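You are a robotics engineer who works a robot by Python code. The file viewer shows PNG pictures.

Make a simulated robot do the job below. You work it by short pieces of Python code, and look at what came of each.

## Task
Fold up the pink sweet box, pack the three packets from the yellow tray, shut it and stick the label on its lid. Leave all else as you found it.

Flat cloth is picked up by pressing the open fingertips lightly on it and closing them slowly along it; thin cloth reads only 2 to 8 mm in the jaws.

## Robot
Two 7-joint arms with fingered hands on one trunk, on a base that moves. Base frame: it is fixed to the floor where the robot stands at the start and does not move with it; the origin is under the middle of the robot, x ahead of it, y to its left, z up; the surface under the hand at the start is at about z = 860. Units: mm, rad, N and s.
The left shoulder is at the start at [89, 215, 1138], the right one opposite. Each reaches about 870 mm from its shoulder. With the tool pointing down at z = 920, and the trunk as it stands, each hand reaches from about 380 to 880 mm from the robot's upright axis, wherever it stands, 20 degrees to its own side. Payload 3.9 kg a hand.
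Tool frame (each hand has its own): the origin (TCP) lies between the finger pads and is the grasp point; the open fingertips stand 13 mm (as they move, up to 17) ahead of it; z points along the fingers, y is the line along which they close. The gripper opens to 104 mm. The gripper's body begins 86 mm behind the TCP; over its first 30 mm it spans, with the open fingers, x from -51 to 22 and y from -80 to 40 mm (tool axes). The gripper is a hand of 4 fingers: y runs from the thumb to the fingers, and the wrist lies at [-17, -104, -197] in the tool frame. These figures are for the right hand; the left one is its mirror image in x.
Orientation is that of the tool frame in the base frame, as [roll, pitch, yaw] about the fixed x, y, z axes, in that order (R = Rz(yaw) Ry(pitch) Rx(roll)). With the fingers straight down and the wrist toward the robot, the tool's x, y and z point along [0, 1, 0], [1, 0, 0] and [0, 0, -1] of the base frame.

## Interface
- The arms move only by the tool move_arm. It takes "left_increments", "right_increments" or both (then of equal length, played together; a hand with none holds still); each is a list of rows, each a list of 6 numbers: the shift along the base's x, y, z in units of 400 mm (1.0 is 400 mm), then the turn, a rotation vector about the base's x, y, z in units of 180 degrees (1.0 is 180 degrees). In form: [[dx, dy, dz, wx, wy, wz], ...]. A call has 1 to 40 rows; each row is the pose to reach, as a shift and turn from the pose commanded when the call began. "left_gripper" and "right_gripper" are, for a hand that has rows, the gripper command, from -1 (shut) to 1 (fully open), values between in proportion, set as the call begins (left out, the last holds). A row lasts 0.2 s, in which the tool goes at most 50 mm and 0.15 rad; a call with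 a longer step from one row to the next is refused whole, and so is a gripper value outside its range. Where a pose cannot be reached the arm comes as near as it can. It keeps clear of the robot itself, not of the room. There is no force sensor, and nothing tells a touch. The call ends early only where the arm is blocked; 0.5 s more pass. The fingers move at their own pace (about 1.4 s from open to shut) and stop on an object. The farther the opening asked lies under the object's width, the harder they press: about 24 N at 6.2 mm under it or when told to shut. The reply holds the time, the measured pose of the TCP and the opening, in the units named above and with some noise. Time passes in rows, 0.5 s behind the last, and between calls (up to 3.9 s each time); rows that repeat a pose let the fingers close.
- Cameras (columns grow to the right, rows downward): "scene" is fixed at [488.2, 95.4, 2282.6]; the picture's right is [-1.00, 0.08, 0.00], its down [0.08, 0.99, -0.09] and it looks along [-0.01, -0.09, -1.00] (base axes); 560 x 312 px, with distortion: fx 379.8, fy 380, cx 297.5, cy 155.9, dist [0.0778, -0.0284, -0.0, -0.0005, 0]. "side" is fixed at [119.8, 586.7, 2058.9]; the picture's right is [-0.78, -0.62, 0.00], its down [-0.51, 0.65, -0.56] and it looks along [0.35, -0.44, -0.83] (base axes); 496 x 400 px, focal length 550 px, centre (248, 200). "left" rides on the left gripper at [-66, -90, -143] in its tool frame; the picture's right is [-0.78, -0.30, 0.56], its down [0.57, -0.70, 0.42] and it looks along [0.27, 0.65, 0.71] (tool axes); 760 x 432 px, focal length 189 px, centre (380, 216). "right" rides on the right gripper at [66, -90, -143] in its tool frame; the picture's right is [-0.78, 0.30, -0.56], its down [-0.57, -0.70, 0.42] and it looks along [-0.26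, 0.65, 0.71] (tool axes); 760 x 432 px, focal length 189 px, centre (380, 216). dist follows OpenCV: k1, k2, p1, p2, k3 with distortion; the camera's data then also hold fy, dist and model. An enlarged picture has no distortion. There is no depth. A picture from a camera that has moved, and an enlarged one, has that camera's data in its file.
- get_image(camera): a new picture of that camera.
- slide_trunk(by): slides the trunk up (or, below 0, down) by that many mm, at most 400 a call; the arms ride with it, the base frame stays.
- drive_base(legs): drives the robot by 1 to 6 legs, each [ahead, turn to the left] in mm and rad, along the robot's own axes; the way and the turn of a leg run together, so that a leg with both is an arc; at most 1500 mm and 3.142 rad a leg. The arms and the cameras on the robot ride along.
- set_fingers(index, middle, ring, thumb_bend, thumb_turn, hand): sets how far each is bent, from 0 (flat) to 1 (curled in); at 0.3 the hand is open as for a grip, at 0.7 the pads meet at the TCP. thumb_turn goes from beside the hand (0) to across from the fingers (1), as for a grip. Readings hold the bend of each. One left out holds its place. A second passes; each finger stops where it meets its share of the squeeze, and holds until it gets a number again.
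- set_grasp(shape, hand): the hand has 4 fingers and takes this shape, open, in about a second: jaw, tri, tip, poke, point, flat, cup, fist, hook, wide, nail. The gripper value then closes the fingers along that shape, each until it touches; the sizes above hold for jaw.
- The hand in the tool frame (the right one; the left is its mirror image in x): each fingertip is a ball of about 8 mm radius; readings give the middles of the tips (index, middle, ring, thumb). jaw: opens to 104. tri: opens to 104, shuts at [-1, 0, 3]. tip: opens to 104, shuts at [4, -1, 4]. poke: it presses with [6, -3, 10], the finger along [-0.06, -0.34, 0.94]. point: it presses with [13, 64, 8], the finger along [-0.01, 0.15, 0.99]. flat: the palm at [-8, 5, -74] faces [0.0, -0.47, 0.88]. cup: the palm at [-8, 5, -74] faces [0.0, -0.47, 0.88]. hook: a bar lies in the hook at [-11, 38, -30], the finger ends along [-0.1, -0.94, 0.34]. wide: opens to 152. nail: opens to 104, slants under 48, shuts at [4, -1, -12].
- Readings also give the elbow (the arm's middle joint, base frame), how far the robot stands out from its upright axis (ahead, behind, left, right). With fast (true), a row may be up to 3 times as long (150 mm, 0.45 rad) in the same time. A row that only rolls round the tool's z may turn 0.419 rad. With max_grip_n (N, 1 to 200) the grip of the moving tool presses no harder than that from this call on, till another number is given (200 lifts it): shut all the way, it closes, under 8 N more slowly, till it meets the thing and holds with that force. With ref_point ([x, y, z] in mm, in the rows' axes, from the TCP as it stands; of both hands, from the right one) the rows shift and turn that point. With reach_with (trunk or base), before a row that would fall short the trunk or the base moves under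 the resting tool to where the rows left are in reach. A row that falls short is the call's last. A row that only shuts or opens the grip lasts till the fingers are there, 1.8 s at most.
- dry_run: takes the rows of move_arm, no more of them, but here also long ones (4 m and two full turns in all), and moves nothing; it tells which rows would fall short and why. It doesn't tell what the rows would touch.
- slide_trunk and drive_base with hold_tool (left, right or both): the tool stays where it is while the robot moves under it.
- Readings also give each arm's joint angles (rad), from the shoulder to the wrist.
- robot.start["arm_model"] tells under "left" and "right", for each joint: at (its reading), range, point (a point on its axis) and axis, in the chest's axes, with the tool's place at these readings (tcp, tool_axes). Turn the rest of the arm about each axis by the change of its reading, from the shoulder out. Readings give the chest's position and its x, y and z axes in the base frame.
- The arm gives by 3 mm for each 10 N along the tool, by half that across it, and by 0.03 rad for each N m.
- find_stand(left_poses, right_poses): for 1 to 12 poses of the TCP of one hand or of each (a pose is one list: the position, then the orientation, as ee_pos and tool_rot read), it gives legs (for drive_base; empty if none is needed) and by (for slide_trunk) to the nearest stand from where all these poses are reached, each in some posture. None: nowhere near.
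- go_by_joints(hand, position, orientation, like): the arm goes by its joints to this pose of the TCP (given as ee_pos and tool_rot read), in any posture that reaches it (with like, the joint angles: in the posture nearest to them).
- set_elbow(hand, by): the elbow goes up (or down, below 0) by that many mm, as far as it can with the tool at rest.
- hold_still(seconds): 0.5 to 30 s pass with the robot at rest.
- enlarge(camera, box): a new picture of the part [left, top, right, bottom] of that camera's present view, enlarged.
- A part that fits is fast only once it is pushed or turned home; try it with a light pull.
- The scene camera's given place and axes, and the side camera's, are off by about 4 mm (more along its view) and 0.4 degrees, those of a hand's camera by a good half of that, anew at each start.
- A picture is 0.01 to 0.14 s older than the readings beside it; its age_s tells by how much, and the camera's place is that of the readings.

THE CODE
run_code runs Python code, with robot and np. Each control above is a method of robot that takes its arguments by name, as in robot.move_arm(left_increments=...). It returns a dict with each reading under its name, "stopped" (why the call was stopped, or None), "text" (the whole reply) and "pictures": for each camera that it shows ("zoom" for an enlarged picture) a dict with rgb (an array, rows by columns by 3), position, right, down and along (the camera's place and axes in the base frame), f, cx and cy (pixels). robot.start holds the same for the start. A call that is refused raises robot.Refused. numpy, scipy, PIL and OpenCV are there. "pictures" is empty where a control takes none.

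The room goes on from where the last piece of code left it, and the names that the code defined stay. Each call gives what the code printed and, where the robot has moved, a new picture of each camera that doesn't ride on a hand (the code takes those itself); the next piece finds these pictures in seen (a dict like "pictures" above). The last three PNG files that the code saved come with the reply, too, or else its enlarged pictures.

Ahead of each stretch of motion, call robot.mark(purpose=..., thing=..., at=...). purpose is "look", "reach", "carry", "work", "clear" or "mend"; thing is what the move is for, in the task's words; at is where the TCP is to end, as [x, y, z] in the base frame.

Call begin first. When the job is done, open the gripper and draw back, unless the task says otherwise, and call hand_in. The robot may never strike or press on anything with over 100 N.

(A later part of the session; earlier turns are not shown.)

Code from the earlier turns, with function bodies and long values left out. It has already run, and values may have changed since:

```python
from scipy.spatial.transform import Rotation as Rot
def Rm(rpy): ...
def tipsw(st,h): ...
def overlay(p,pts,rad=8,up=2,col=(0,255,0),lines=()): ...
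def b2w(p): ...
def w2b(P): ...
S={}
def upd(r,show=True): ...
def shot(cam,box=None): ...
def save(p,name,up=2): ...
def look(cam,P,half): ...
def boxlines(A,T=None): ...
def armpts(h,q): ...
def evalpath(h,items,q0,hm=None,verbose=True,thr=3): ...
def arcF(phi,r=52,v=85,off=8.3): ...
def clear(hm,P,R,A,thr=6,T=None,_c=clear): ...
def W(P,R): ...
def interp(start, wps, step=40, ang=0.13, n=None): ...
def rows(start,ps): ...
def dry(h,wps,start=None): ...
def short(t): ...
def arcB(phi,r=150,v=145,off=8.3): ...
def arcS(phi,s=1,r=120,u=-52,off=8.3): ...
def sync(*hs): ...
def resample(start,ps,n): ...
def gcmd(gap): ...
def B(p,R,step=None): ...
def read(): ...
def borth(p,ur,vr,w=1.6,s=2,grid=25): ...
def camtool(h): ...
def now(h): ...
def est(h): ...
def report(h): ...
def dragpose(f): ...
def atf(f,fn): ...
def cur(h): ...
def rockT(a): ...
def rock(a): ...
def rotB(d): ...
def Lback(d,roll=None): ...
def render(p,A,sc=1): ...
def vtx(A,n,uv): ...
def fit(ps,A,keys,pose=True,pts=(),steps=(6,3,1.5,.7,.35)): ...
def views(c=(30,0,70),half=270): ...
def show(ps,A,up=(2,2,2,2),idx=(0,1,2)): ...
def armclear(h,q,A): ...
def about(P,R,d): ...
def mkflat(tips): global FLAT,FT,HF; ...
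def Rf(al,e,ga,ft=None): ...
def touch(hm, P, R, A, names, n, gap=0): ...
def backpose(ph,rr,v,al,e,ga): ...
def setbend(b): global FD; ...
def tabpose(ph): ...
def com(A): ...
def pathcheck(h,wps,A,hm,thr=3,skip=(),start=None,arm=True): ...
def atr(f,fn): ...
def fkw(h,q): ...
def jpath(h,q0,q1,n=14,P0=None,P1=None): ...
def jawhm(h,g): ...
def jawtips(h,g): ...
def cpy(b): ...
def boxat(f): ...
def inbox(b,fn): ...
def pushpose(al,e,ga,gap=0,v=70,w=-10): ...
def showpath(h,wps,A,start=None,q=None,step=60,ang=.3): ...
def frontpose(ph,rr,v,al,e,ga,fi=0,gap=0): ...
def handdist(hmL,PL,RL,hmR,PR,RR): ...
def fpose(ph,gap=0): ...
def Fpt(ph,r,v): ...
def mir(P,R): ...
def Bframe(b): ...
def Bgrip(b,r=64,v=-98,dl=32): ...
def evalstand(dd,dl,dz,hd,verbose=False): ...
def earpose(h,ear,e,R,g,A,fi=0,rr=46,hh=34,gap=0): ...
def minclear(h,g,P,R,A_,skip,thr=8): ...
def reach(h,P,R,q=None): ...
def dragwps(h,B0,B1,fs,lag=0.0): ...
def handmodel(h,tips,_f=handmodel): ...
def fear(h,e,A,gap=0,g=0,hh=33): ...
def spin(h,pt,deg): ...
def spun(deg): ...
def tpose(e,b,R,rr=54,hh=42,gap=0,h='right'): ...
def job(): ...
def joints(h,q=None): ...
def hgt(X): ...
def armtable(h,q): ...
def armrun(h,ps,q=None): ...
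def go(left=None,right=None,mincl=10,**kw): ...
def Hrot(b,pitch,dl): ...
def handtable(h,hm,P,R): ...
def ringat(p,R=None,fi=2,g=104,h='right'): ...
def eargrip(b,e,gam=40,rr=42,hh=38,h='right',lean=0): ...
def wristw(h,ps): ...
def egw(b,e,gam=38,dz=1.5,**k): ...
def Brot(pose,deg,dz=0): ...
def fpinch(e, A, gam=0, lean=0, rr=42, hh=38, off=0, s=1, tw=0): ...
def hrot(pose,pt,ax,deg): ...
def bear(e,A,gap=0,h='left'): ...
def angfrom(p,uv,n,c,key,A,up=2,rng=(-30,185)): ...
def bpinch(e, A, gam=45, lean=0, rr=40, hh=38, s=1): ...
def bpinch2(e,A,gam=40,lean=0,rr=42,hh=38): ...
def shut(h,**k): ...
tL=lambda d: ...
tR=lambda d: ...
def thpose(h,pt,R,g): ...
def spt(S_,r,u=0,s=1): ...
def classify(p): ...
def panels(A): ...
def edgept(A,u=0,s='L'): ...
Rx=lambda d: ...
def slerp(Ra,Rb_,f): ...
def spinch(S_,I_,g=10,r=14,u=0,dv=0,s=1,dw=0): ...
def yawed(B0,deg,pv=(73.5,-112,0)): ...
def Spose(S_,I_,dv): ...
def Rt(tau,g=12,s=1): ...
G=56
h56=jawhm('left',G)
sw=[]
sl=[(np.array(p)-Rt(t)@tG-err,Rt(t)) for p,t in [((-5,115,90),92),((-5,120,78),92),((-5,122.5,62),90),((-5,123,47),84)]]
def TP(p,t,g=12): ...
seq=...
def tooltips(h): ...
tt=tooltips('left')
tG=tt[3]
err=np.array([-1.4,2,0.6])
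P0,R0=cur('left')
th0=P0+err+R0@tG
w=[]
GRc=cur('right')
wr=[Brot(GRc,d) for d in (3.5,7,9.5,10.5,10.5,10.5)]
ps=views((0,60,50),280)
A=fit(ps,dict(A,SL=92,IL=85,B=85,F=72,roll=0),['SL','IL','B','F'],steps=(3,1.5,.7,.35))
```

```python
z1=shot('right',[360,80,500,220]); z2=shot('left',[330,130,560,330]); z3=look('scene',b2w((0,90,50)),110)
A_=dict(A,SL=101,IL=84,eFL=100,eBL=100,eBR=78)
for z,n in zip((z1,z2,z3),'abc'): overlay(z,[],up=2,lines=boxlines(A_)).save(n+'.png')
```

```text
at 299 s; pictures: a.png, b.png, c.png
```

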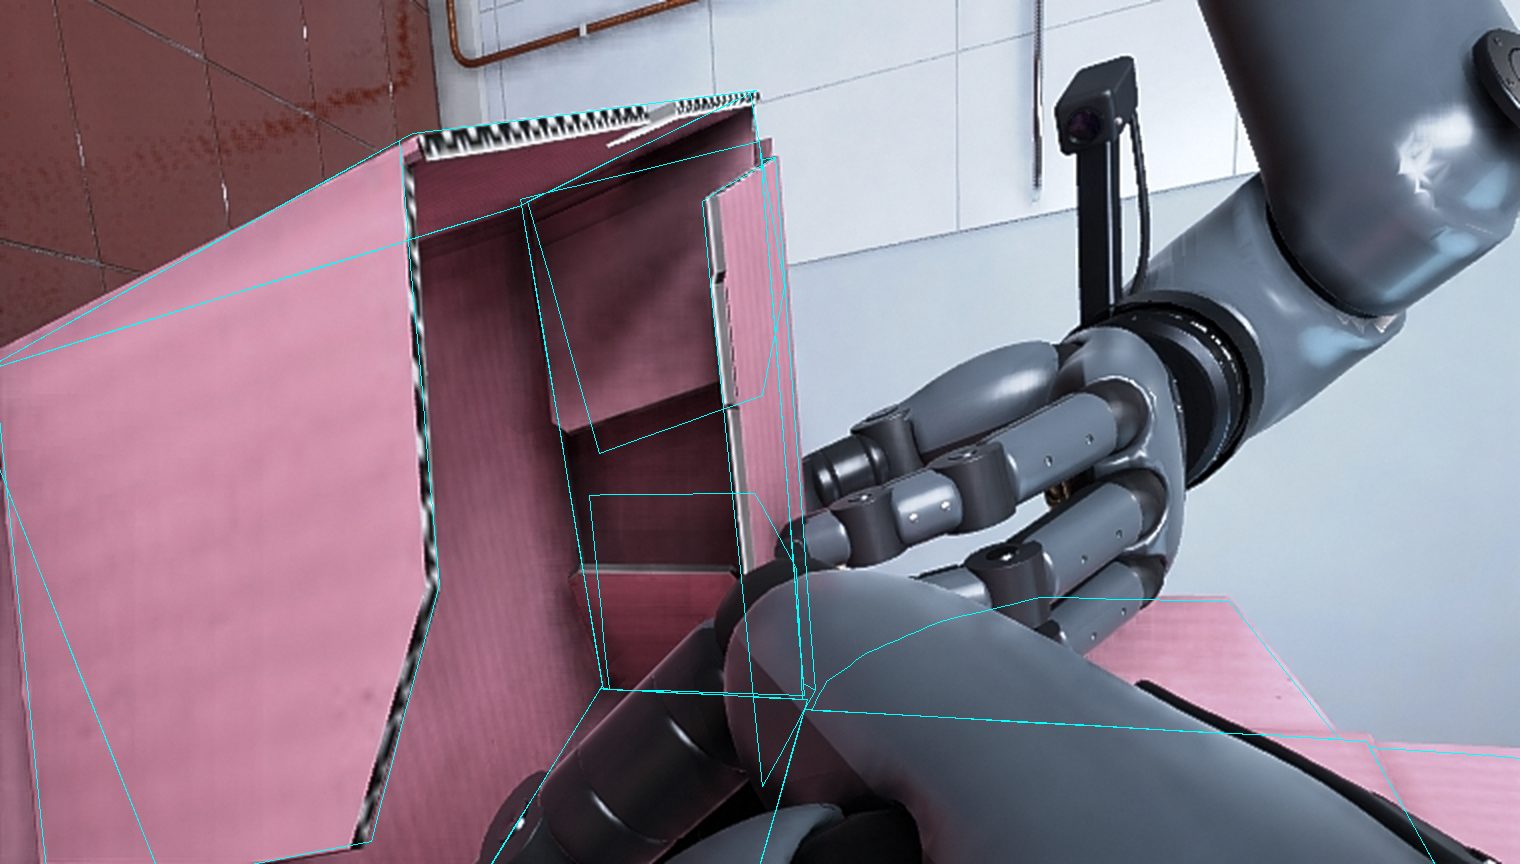

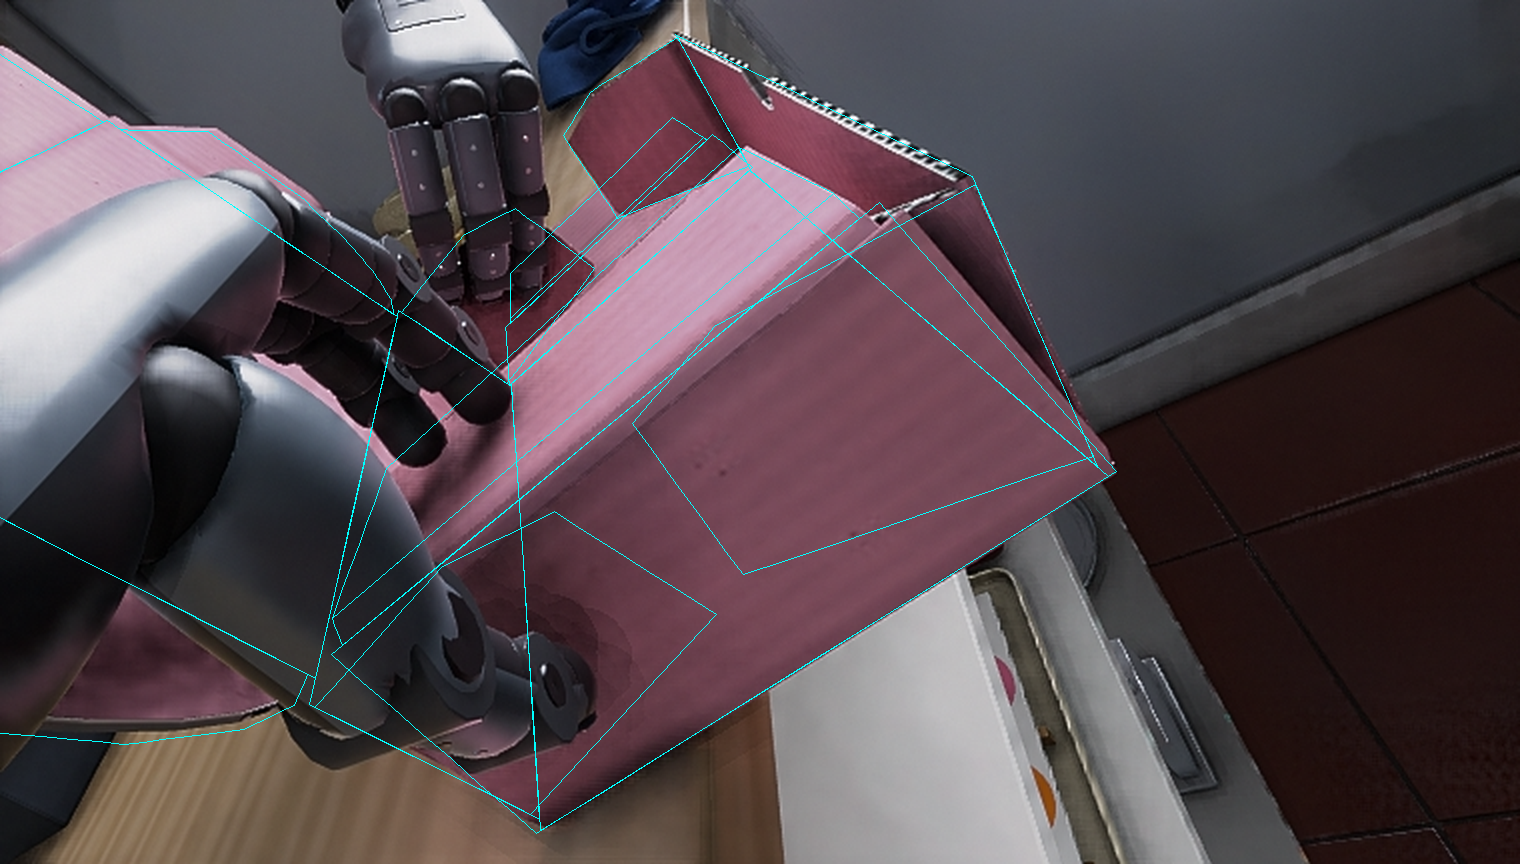

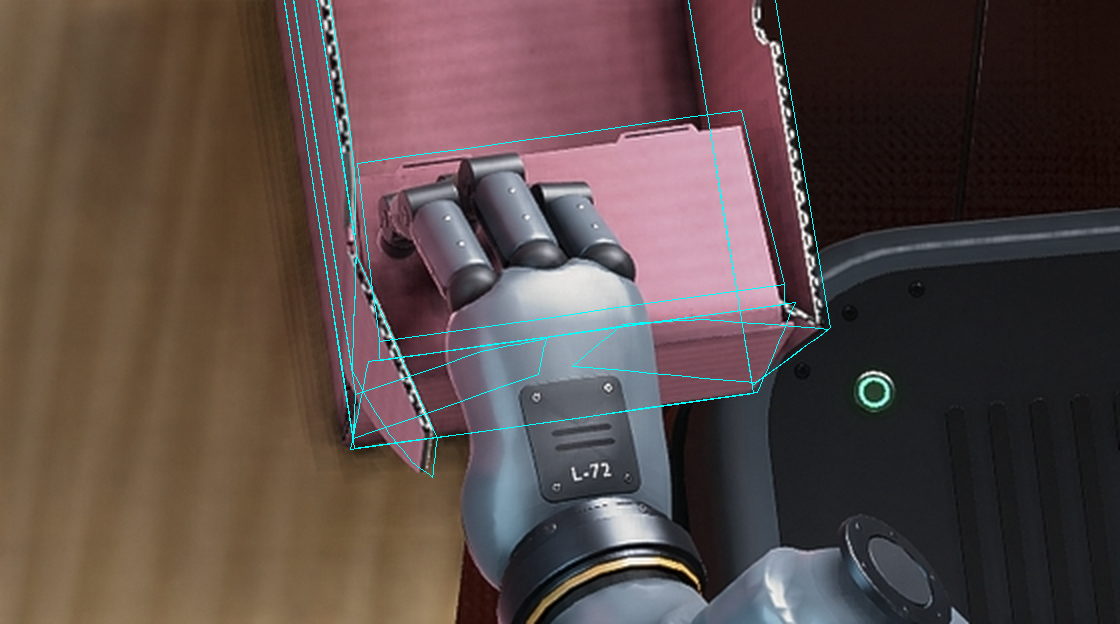

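```python
print(angfrom(z1,(578,572),'eBL',(76.5,182),'eBL',A_),angfrom(z1,(560,428),'eFL',(-76.5,182),'eFL',A_))
P0,R0=cur('left'); tt=tooltips('left'); print(tt.round(1))
pv=np.array([28.5,128,44.])
w=[hrot((P0,R0),pv,(1,0,0),-d) for d in (4,8,11)]
w=[(p+np.array([0,k*0.7,k*1.0]),R) for k,(p,R) in enumerate(w,1)]
print((w[-1][0]+[-1.4,2,0.6]+tt@w[-1][1].T).round())
robot.mark(purpose='mend',thing='left inner wall of the pink sweet box',at=b2w(w[-1][0]).tolist())
go(left=[B(*p) for p in w])
ps=views((0,60,50),280)
A=fit(ps,dict(A,SL=90,IL=75,eBL=92,eFL=92,eBR=76),['B','F'],steps=(3,1.5,.7,.35))
report('left'); report('right')
z1=shot('right',[360,80,500,220]); z2=shot('left',[330,130,560,330]); z3=look('scene',b2w((0,90,50)),110)
for z,n in zip((z1,z2,z3),'abc'): overlay(z,[],up=2,lines=boxlines(A)).save(n+'.png')
```

```text
(126.5, 14.4) (127.0, 9.5)
[[-10.5  34.6   4.9]
 [ 11.4  36.    4. ]
 [ 32.8  36.2  -0.6]
 [  0.3 -36.8   3.2]]
[[ 16.  72.  85.]
 [ 38.  73.  90.]
 [ 58.  77.  96.]
 [ 28. 132.  46.]]
left arm over table 602 margin 0.52
t 300.4 rows 3
left tcp [ 26.5 104.5  69.8] err [-1.7  2.7  0.2] [0.  0.1 0.2] gap 56.3 tips [[16.3, 73.5, 86.0], [37.5, 73.7, 89.0], [58.1, 77.4, 95.3], [28.0, 132.5, 45.6]] q [ 0.14  0.65 -0.42  1.96  1.71 -0.94 -1.21]
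{'B': 84.2, 'lid': 0.0, 'wL': 17, 'wR': 0, 'tuck': 0, 'SL': 90, 'SR': 0, 'F': 78.9, 'eFL': 92, 'eFR': 58, 'eBR': 76, 'eBL': 92, 'IL': 75, 'roll': 0} shift [0.1 0.8 0. ] dth 0.04 edge u -3.9
left tcp [ 26.5 103.7  69.8] err [-1.7  2.7  0.2] [0.  0.1 0.2] gap 56.3 tips [[16.2, 72.7, 86.0], [37.4, 72.9, 89.0], [58.1, 76.6, 95.3], [28.0, 131.6, 45.6]] q [ 0.14  0.65 -0.42  1.96  1.71 -0.94 -1.21]
right tcp [  34.2 -118.8   41.3] err [-1.4  0.6  0.6] [ 0.   0.3 -0.5] gap 0.0 tips [[30.1, -115.0, 34.0], [42.9, -111.6, 45.3], [56.6, -109.8, 59.0], [38.5, -127.0, 40.2]] q [ 0.42  1.39 -1.04  1.82 -0.8   0.5   0.78]
at 300 s; pictures: scene, side, a.png, b.png, c.png
```

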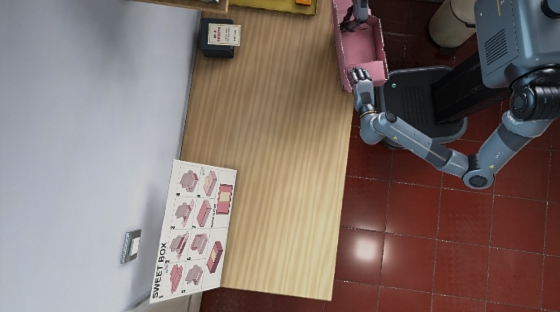

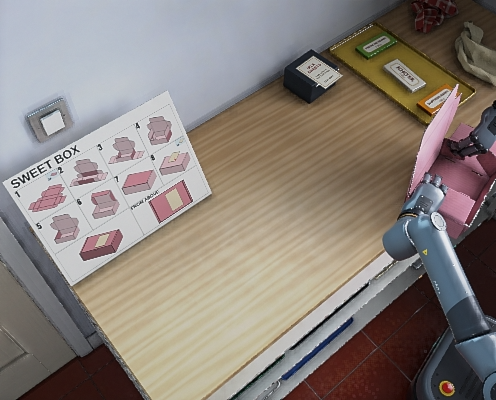

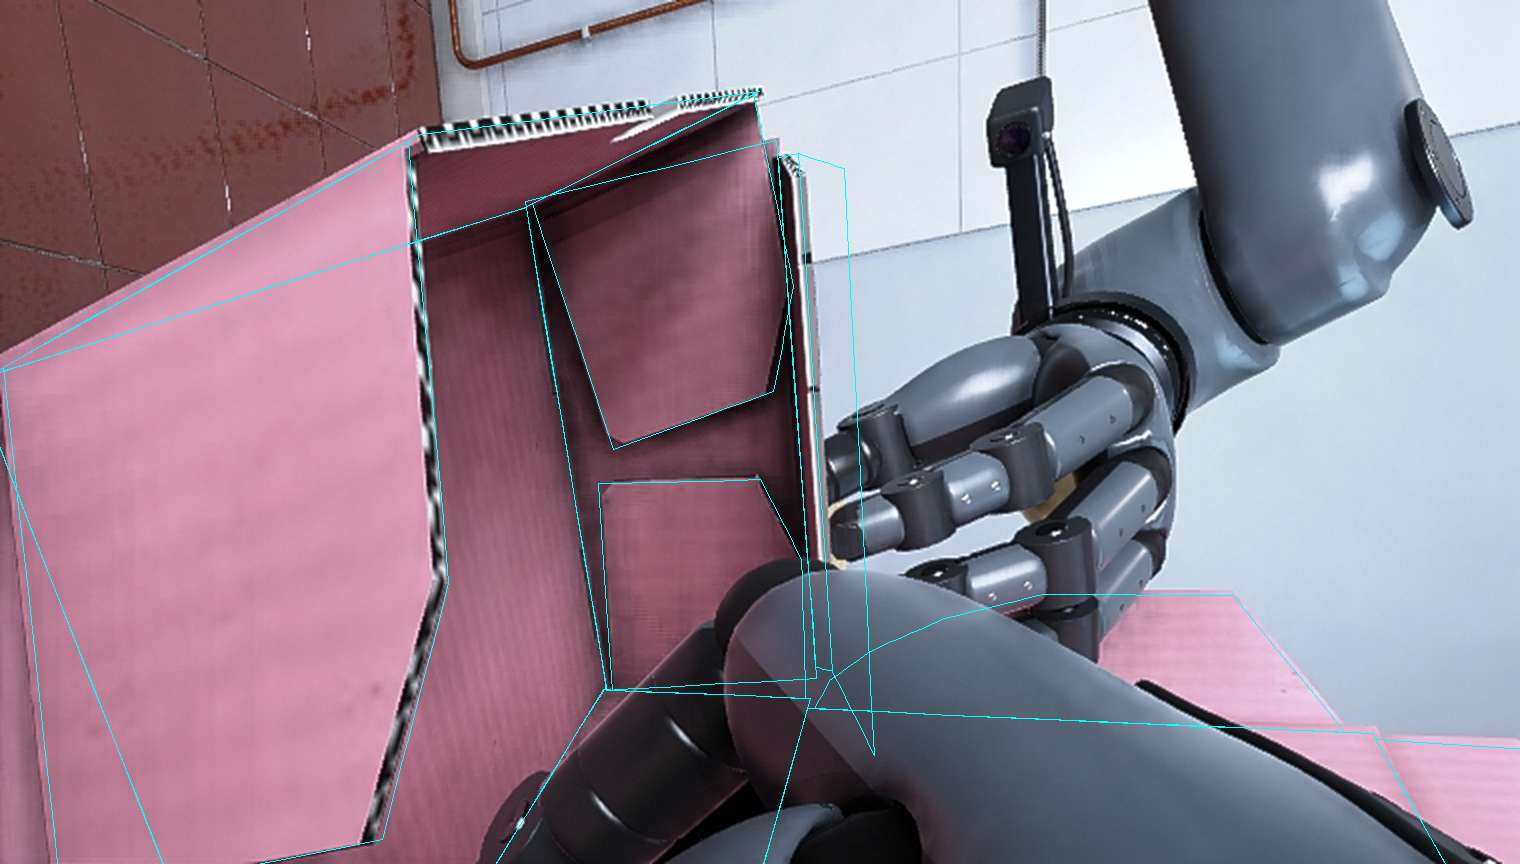

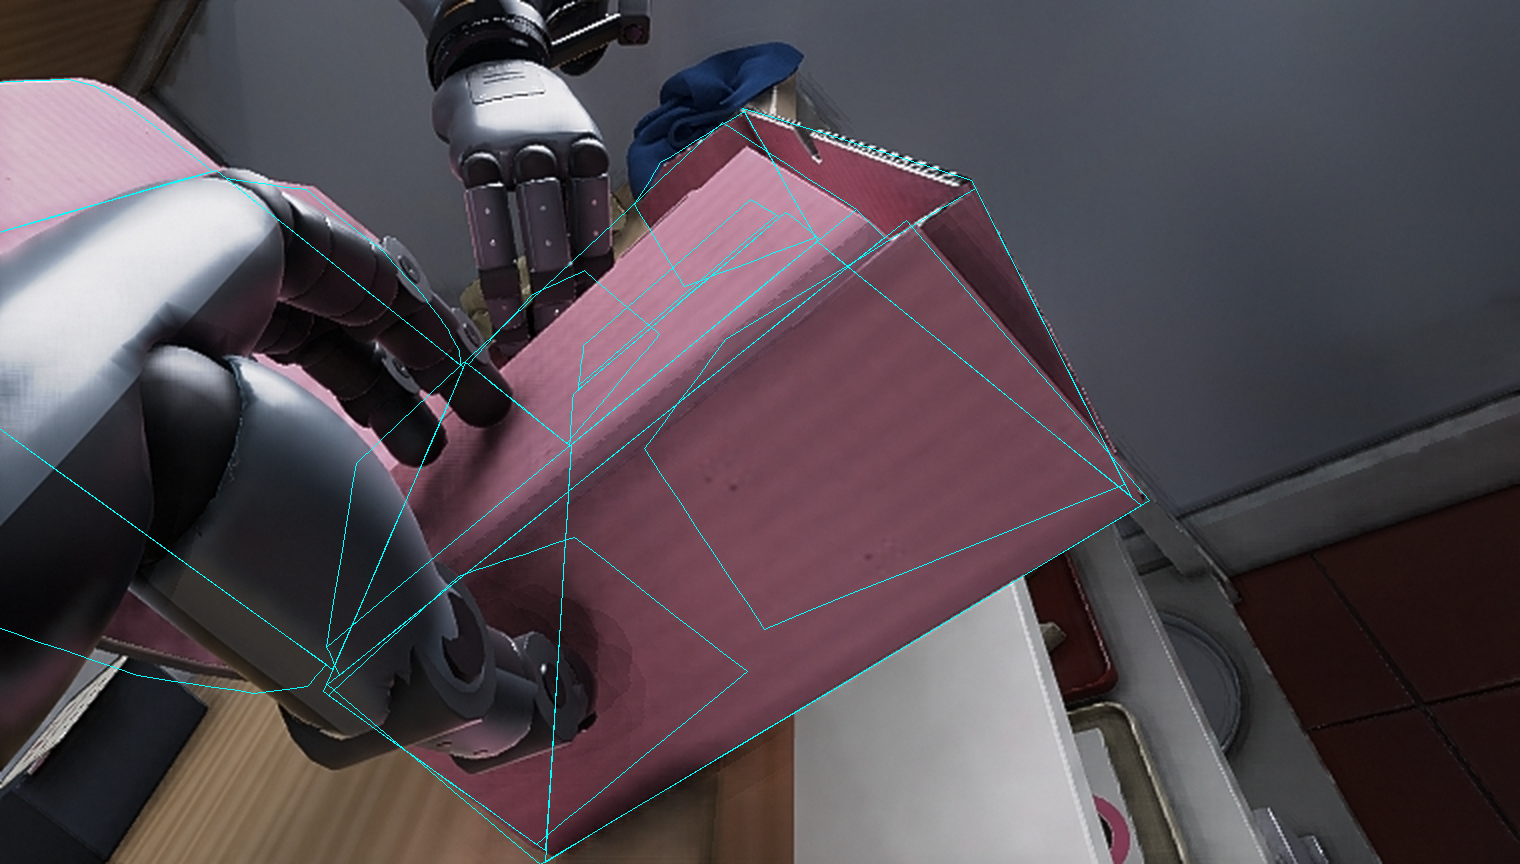

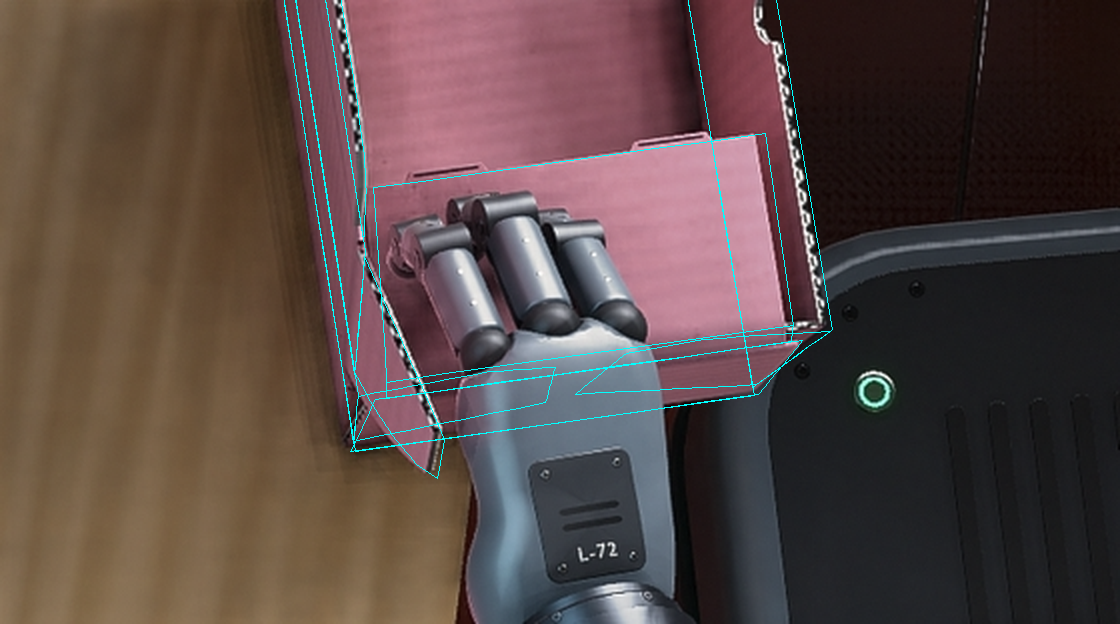

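```python
A.update(SL=89,IL=86)
def ipt(I_,rho=37,S_=89.5):
    a=np.radians(S_); top=np.array([115+69*np.cos(a),1+69*np.sin(a)]); b=np.radians(S_+I_/2); c=np.radians(S_+I_)
    return top+7*np.array([np.cos(b),np.sin(b)])+rho*np.array([np.cos(c),np.sin(c)])+8.5*np.array([np.sin(c),-np.cos(c)])
def rollpose(I_,gap,g,u_idx,rho=37,vt=124.3,h='left',tt=None):
    s=1 if h=='left' else -1; tt=jawtips(h,gap) if tt is None else tt; f=ipt(I_,rho); best=None
    for tau in np.arange(-25,70,0.25):
        R=Rt(tau,g,s); d=R@(tt[3]-tt[0]); e=abs(f[0]+d[1]*s-vt)
        if tau>-3 and(best is None or e<best[0]): best=(e,tau,R,d)
    e,tau,R,d=best; P=np.array([u_idx,f[0]*s,f[1]])-R@tt[0]
    return P,R,tau,(P+R@tt[3]).round(1)
for I_,gap,g in [(86,50,10),(98,46,12),(110,44,14),(125,38,16),(140,31,17),(155,23,18),(167,16,18),(178,9,18)]:
    P,R,tau,th=rollpose(I_,gap,g,16,37+(I_-86)*0.04); A_=dict(A,IL=I_,B=87,wL=20)
    print(I_,gap,P.round(),tau,th,clear(jawhm('left',gap),P,R,A_,6))
print(cur('left')[0],np.round(Rot.from_matrix(cur('left')[1]@Rt(36,10).T).as_rotvec(degrees=True),1),clear(h56,w2b(est('left')),cur('left')[1],A,8))
```

```text
86 50 [ 25. 102.  68.] 45.0 [ 25.1 124.3  42.1] {'th3-eBL': 4.9, 'palm-wL': 0.7, 'th3-SL': -0.5, 'index3-IL': -0.3, 'middle3-IL': 2.2}
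98 46 [ 24. 101.  65.] 37.25 [ 24.8 124.2  43.4] {'th3-eBL': 4.9, 'palm-wL': 5.3, 'th3-SL': -0.6, 'index3-IL': -0.2, 'middle3-IL': 2.6}
110 44 [ 24. 100.  59.] 33.0 [ 24.5 124.3  39.9] {'th3-eBL': 5.0, 'th3-SL': -0.5, 'index3-IL': -0.1, 'middle3-IL': 2.7}
125 38 [ 23. 100.  53.] 24.5 [ 24.1 124.3  39.6] {'th3-eBL': 5.0, 'th3-SL': -0.5, 'index3-IL': 0.1, 'middle3-IL': 2.7}
140 31 [ 23. 102.  49.] 15.0 [ 23.7 124.3  39.8] {'th3-eBL': 5.0, 'th3-SL': -0.5, 'index3-IL': 0.2, 'middle3-IL': 2.5}
155 23 [ 22. 104.  44.] 5.75 [ 23.3 124.   39.3] {'th3-eBL': 4.7, 'th3-SL': -0.8, 'index3-IL': 0.3, 'middle3-IL': 2.2, 'ring3-IL': 5.7}
167 16 [ 22. 108.  38.] 6.5 [ 23.  124.   33.7] {'th3-eBL': 4.8, 'th3-SL': -0.6, 'index3-IL': 0.3, 'middle3-IL': 1.0, 'ring3-IL': 2.4}
178 9 [ 22. 112.  33.] 14.25 [ 22.7 124.3  26.9] {'index3-eBL': 3.2, 'middle2-eBL': 5.3, 'middle3-eBL': 2.3, 'ring3-eBL': 0.6, 'th3-eBL': 5.0, 'ring3-SL': 5.2, 'th3-SL': -0.3, 'middle2-stL': 5.5, 'ring2-stL': 5.6, 'index2-IL': 4.8, 'index3-IL': 0.3, 'middle2-IL': 3.3, 'middle3-IL': -0.8, 'ring2-IL': 4.3, 'ring3-IL': -2.7}
[ 28.2  101.    69.64] [ 0.   1.3 -2.9] {'palm-wL': 5.4, 'th3-SL': 6.9, 'index3-IL': -1.2, 'middle3-IL': 1.1, 'ring3-IL': 6.8}
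at 300 s; pictures: none, as the robot has not moved
```

```python
err=np.array([-1.6,2.2,0.5])
w=[]
for I_,gap,g in [(96,48,11.5),(108,42,13),(120,40,14.5),(130,40,16)]:
    P,R,tau,th=rollpose(I_,gap,g,16,37+(I_-86)*0.05); print(I_,P.round(),tau,th); w.append((P-err,R))
GRc=cur('right')
robot.mark(purpose='work',thing='left inner wall of the pink sweet box',at=b2w((22,112,33)).tolist())
go(left=[B(*p) for p in w],right=[B(*Brot(GRc,d)) for d in (1,2,2.5,3)],lg=40,ang=0.148)
ps=views((0,60,50),280)
A=fit(ps,dict(A,SL=90,IL=130,B=87,F=82),['B','F'],steps=(3,1.5,.7,.35))
report('left'); report('right')
z1=shot('right',[360,80,500,220]); z2=shot('left',[330,130,560,330]); z3=look('scene',b2w((0,90,50)),110)
for z,n in zip((z1,z2,z3),'abc'): overlay(z,[],up=2,lines=boxlines(A)).save(n+'.png')
```

```text
96 [ 24. 101.  64.] 39.75 [ 24.9 124.4  41.3]
108 [ 24. 100.  63.] 28.75 [ 24.5 124.3  46. ]
120 [ 24. 100.  55.] 26.25 [ 24.3 124.3  40.5]
130 [ 23. 101.  46.] 31.0 [ 24.2 124.4  29.1]
left arm over table 580 margin 0.42
right arm over table 88 margin 0.68
t 301.9 rows 5
left tcp [ 23.8 100.7  46.9] err [-1.3  1.8  1.3] [-0.5 -0.2 -0.2] gap 41.4 tips [[14.0, 71.9, 57.1], [35.7, 77.8, 60.9], [54.7, 83.6, 67.9], [24.1, 122.8, 30.7]] q [ 0.07  0.68 -0.5   2.06  1.48 -0.76 -1.17]
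right tcp [  31.4 -118.9   38.6] err [-2.2  0.5 -0. ] [-0.1  0.1 -0.3] gap 0.0 tips [[27.6, -115.1, 31.1], [39.8, -111.7, 43.2], [52.7, -109.7, 57.6], [35.8, -127.7, 36.6]] q [ 0.36  1.39 -1.    1.84 -0.78  0.46  0.7 ]
{'B': 87.3, 'lid': 0.0, 'wL': 17, 'wR': 0, 'tuck': 0, 'SL': 90, 'SR': 0, 'F': 81.6, 'eFL': 92, 'eFR': 58, 'eBR': 76, 'eBL': 92, 'IL': 130, 'roll': 0} shift [-1.4  0.2  0. ] dth 0.09 edge u -2.5
left tcp [ 25.3 100.6  46.9] err [-1.3  1.9  1.3] [-0.5 -0.2 -0.2] gap 41.4 tips [[15.4, 71.7, 57.0], [37.1, 77.6, 60.9], [56.2, 83.4, 67.9], [25.6, 122.6, 30.6]] q [ 0.07  0.68 -0.5   2.06  1.48 -0.76 -1.17]
right tcp [  32.6 -119.1   38.6] err [-2.2  0.5 -0. ] [-0.1  0.1 -0.3] gap 0.0 tips [[28.9, -115.3, 31.1], [41.0, -111.9, 43.2], [54.0, -110.0, 57.6], [37.0, -128.0, 36.6]] q [ 0.36  1.39 -1.    1.84 -0.78  0.46  0.7 ]
at 302 s; pictures: scene, side, a.png, b.png, c.png
```

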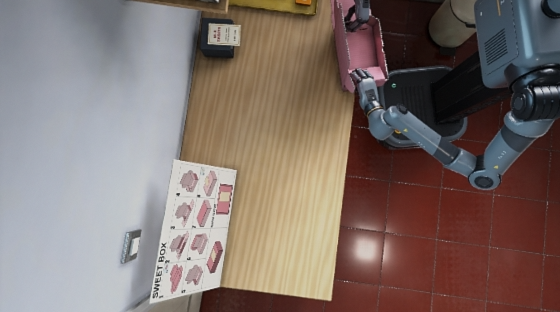

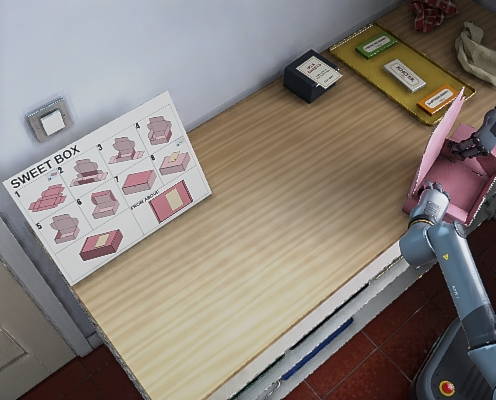

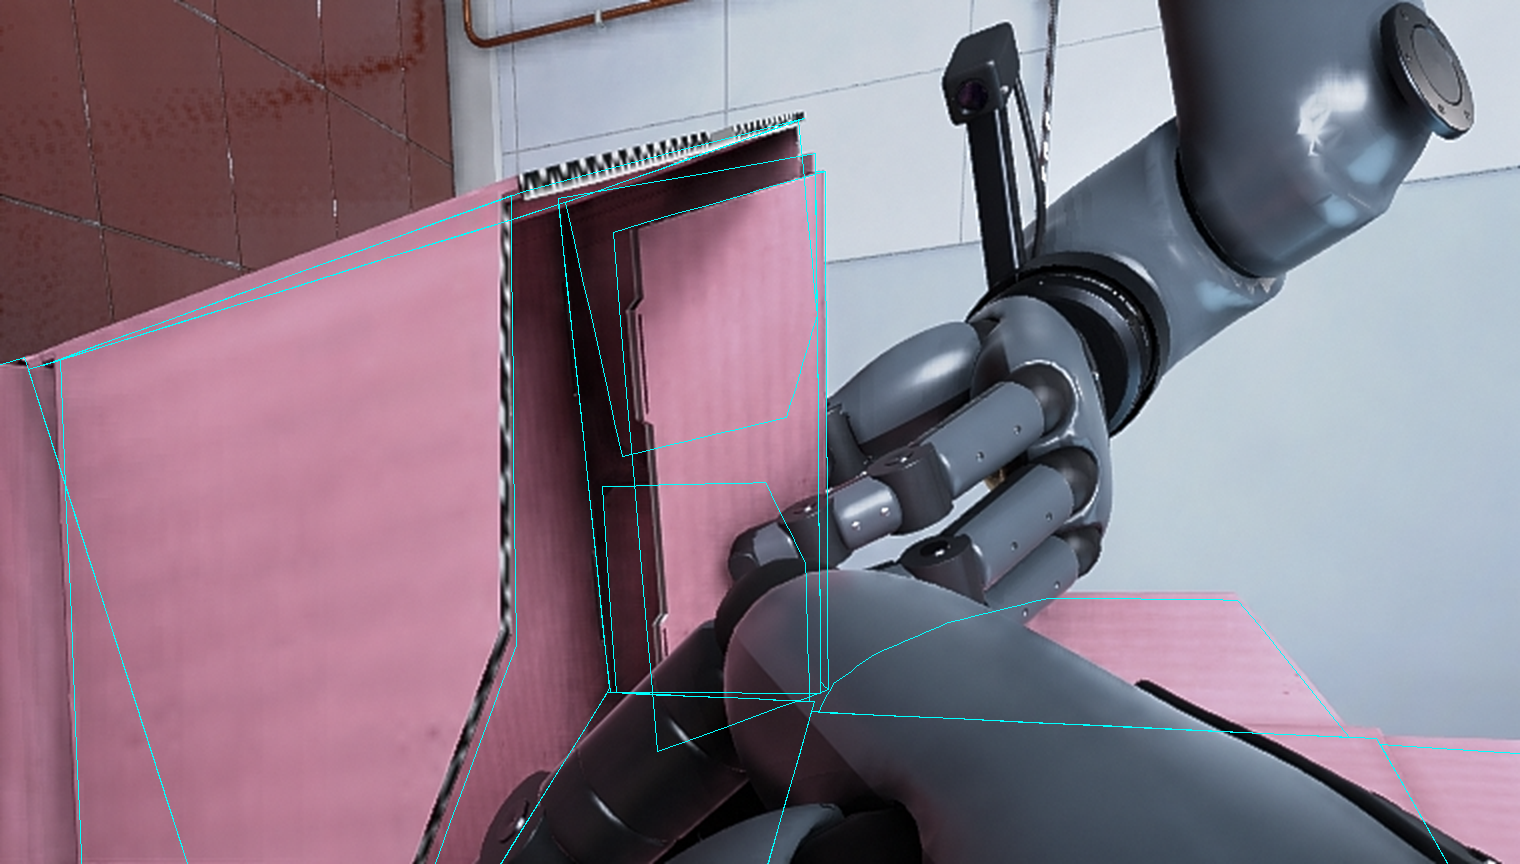

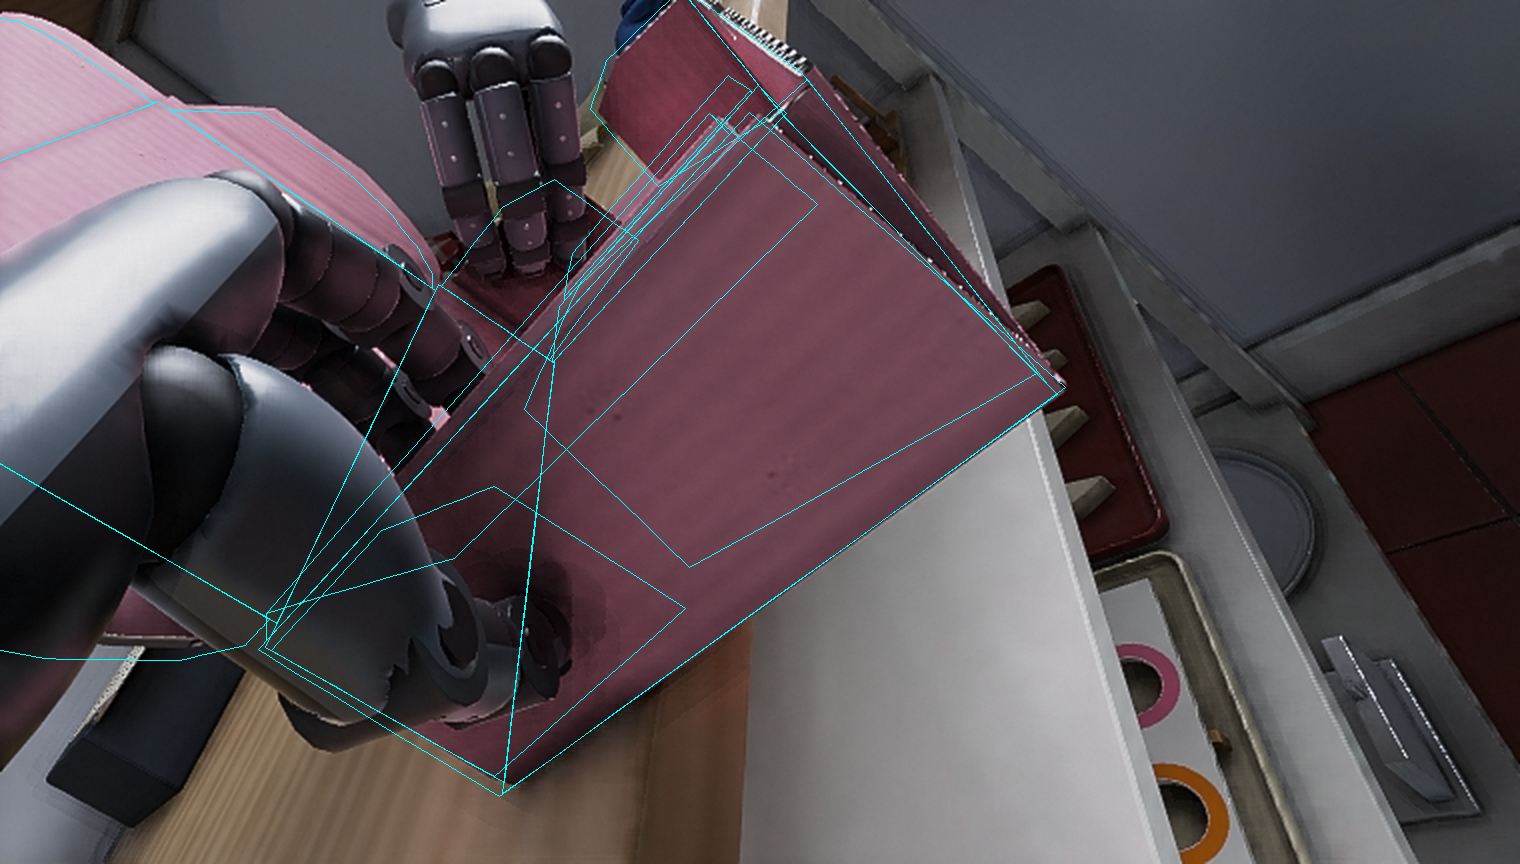

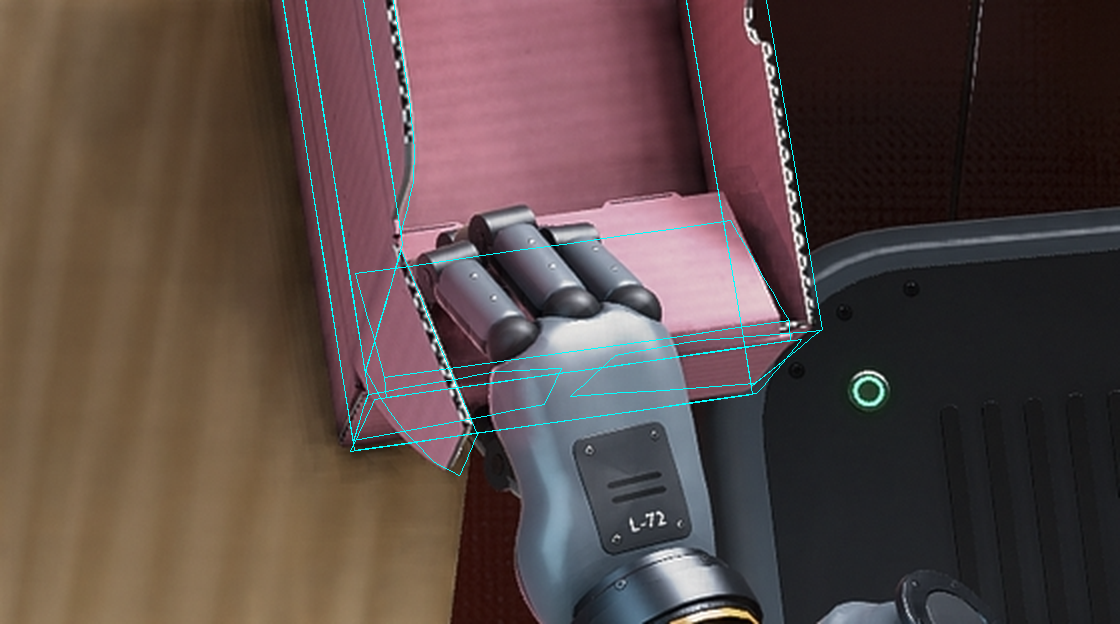

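```python
w=[]
for I_,gap,g in [(136,33,16),(147,26.5,16),(155,23,15),(160,22,14)]:
    P,R,tau,th=rollpose(I_,gap,g,16,40+(I_-130)*0.06,vt=124.0); print(I_,P.round(),tau,th); w.append((P-err,R))
taus=(24,17,11,8)
w=[(P,Rt(t,g)) for (P,R),t,g in zip(w,taus,(16,16,15,14))]
for (P,R),gap in zip(w,(33,26.5,23,22)): print((P+err+jawtips('left',gap)@R.T).round().tolist())
go(left=[B(*p) for p in w],lg=22,ang=0.148)
ps=views((0,60,50),280)
A=fit(ps,dict(A,SL=90,IL=158),['B','F'],steps=(3,1.5,.7,.35))
report('left'); report('right')
z1=shot('right',[360,80,500,220]); z2=shot('left',[330,130,560,330]); z3=look('scene',b2w((0,90,50)),110)
for z,n in zip((z1,z2,z3),'abc'): overlay(z,[],up=2,lines=boxlines(A)).save(n+'.png')
```

```text
136 [ 23. 100.  50.] 13.75 [ 23.9 124.   41.9]
147 [ 23. 101.  47.] 5.0 [ 23.6 122.6  42.5]
155 [ 23. 103.  42.] 5.0 [ 23.5 123.2  37.8]
160 [ 23. 106.  35.] 18.25 [ 23.5 124.   26.2]
[[16.0, 75.0, 54.0], [35.0, 77.0, 59.0], [54.0, 81.0, 68.0], [24.0, 122.0, 38.0]]
[[16.0, 79.0, 47.0], [34.0, 80.0, 52.0], [53.0, 83.0, 61.0], [24.0, 121.0, 38.0]]
[[16.0, 83.0, 40.0], [34.0, 84.0, 45.0], [53.0, 86.0, 53.0], [24.0, 123.0, 36.0]]
[[16.0, 86.0, 32.0], [34.0, 87.0, 36.0], [53.0, 88.0, 45.0], [24.0, 125.0, 30.0]]
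left arm over table 603 margin 0.38
t 303.4 rows 4
left tcp [ 24.2 103.9  38.4] err [-0.2  0.   3.9] [-0.3 -0.2 -0.2] gap 34.8 tips [[16.3, 77.2, 35.8], [35.8, 79.3, 41.1], [54.9, 83.8, 48.2], [25.0, 123.7, 34.0]] q [ 0.24  0.7  -0.7   2.12  0.97 -0.98 -0.69]
{'B': 87.3, 'lid': 0.0, 'wL': 17, 'wR': 0, 'tuck': 0, 'SL': 90, 'SR': 0, 'F': 83.0, 'eFL': 92, 'eFR': 58, 'eBR': 76, 'eBL': 92, 'IL': 158, 'roll': 0} shift [-0.4 -0.3  0. ] dth 0.07 edge u -2.2
left tcp [ 24.7 104.1  38.4] err [-0.2  0.   3.9] [-0.3 -0.2 -0.2] gap 34.8 tips [[16.7, 77.5, 35.8], [36.3, 79.5, 41.1], [55.4, 84.1, 48.2], [25.5, 124.0, 34.0]] q [ 0.24  0.7  -0.7   2.12  0.97 -0.98 -0.69]
right tcp [  33.1 -119.7   38.8] err [-1.9 -0.3  0.1] [ 0.1  0.  -0.3] gap 0.0 tips [[29.0, -116.1, 30.7], [41.6, -112.5, 43.3], [54.5, -110.6, 57.8], [37.5, -128.5, 36.7]] q [ 0.36  1.39 -1.    1.84 -0.78  0.46  0.7 ]
at 306 s; pictures: scene, side, a.png, b.png, c.png
```

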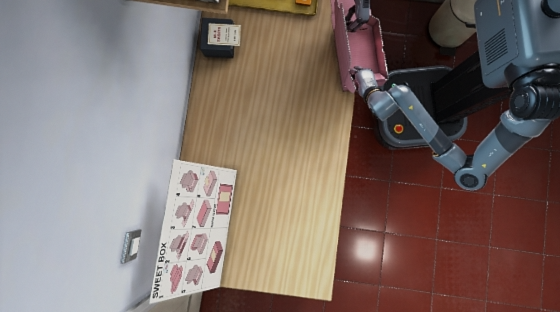

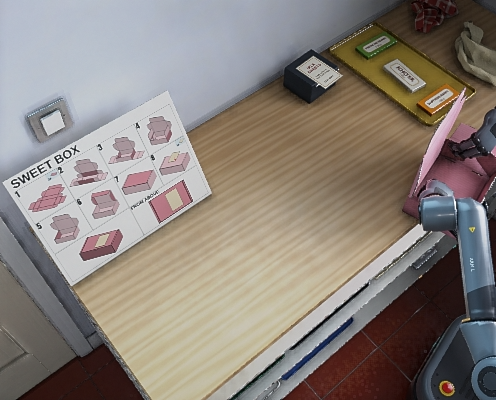

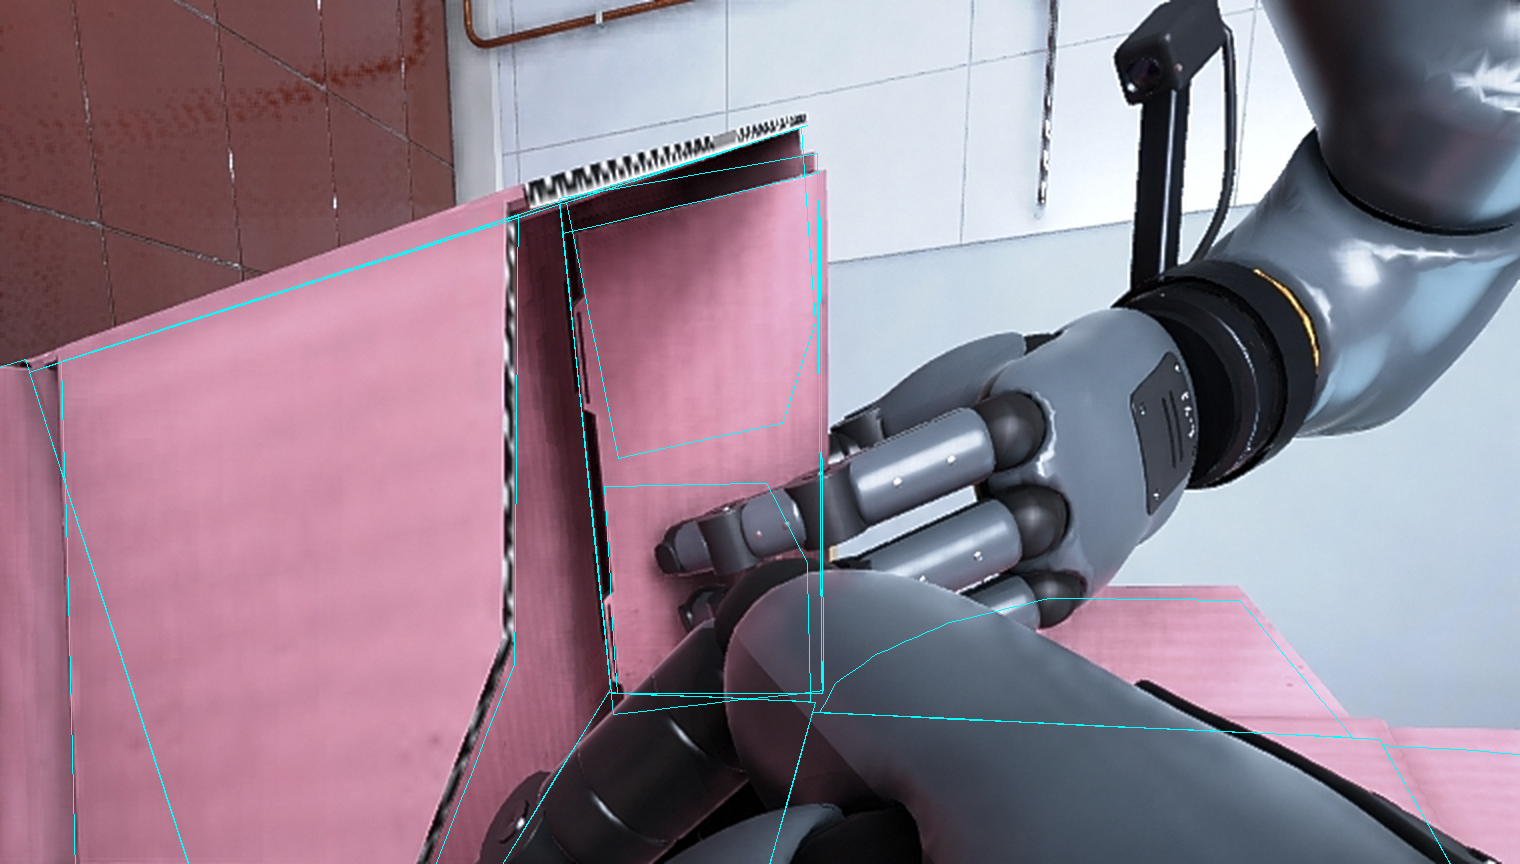

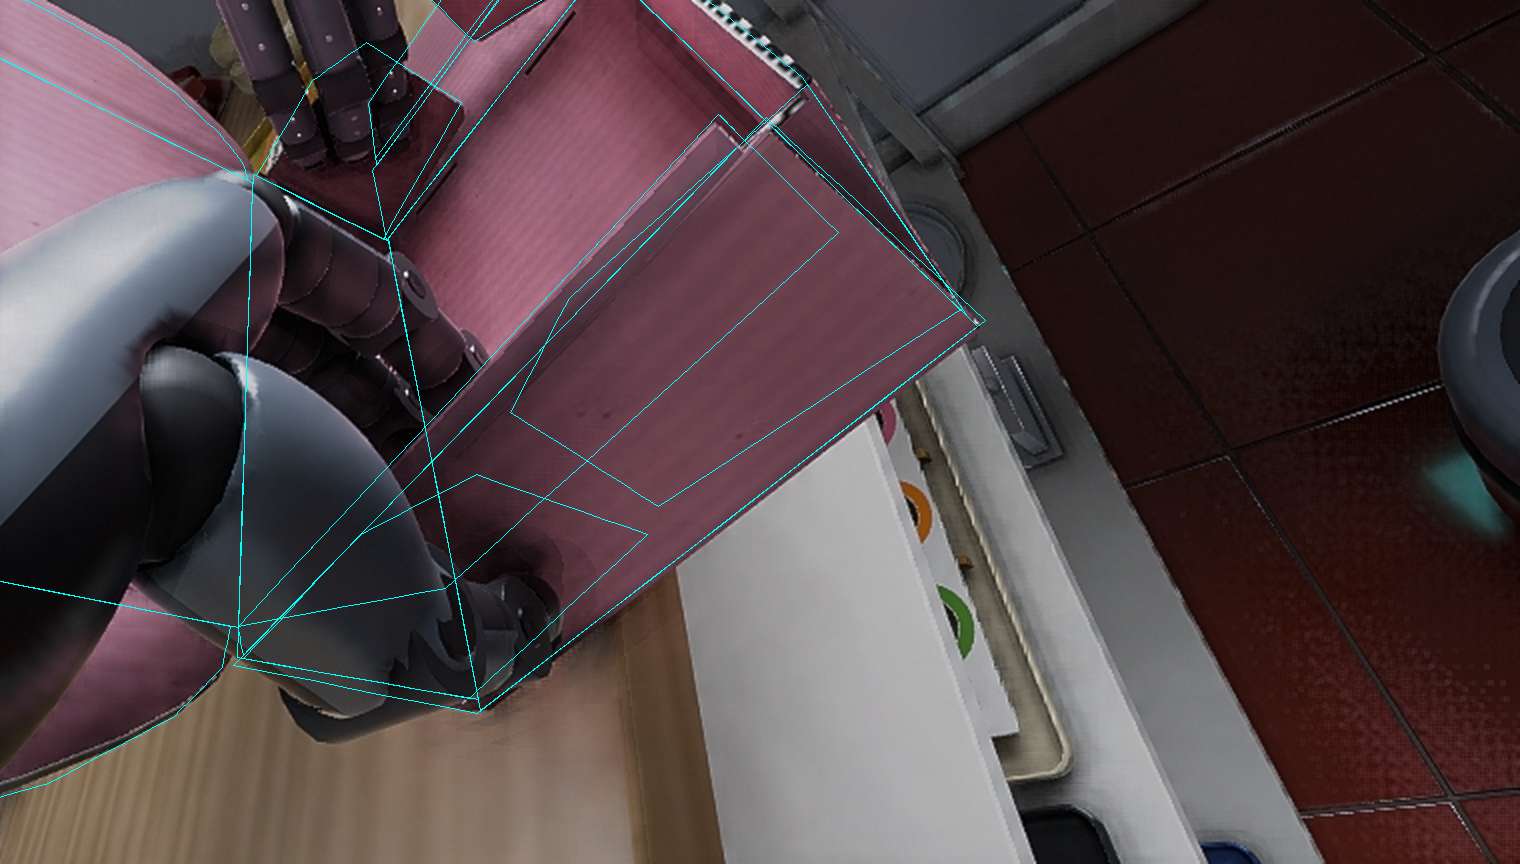

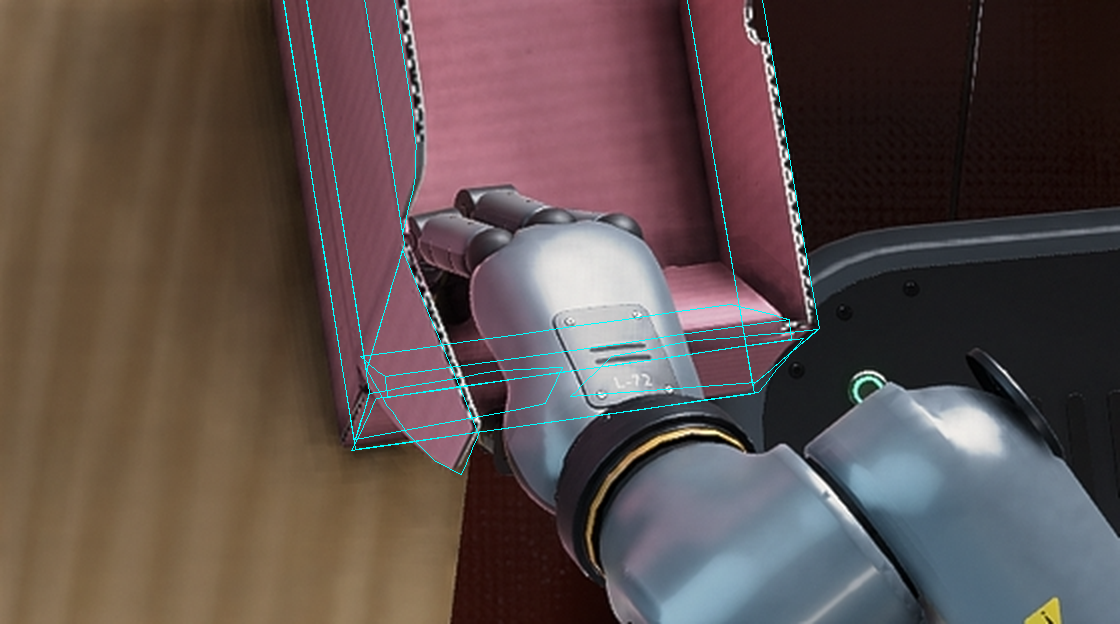

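```python
def refresh():
    r=robot.get_image(camera='side'); upd(r,False); return r
r=refresh(); report('left'); print({k:r[k] for k in r if 'left' in k and ('bend' in k or 'finger' in k)})
print(angfrom(z1,(580,231),'IL',(-68,256.5),'IL',A,rng=(90,185)),angfrom(z3,(742,265),'IL',(-68,256.5),'IL',A,rng=(90,185)))
z1=shot('right',[400,110,470,200]); save(z1,'a.png',2)
```

```text
left tcp [ 24.7 104.1  38.3] err [-0.2  0.   3.8] [-0.3 -0.2 -0.2] gap 34.8 tips [[16.7, 77.5, 35.8], [36.2, 79.5, 41.1], [55.4, 84.1, 48.1], [25.5, 124.0, 33.9]] q [ 0.24  0.7  -0.7   2.12  0.97 -0.98 -0.69]
{}
(144.0, 3.6) (145.5, 12.2)
at 308 s; pictures: a.png
```

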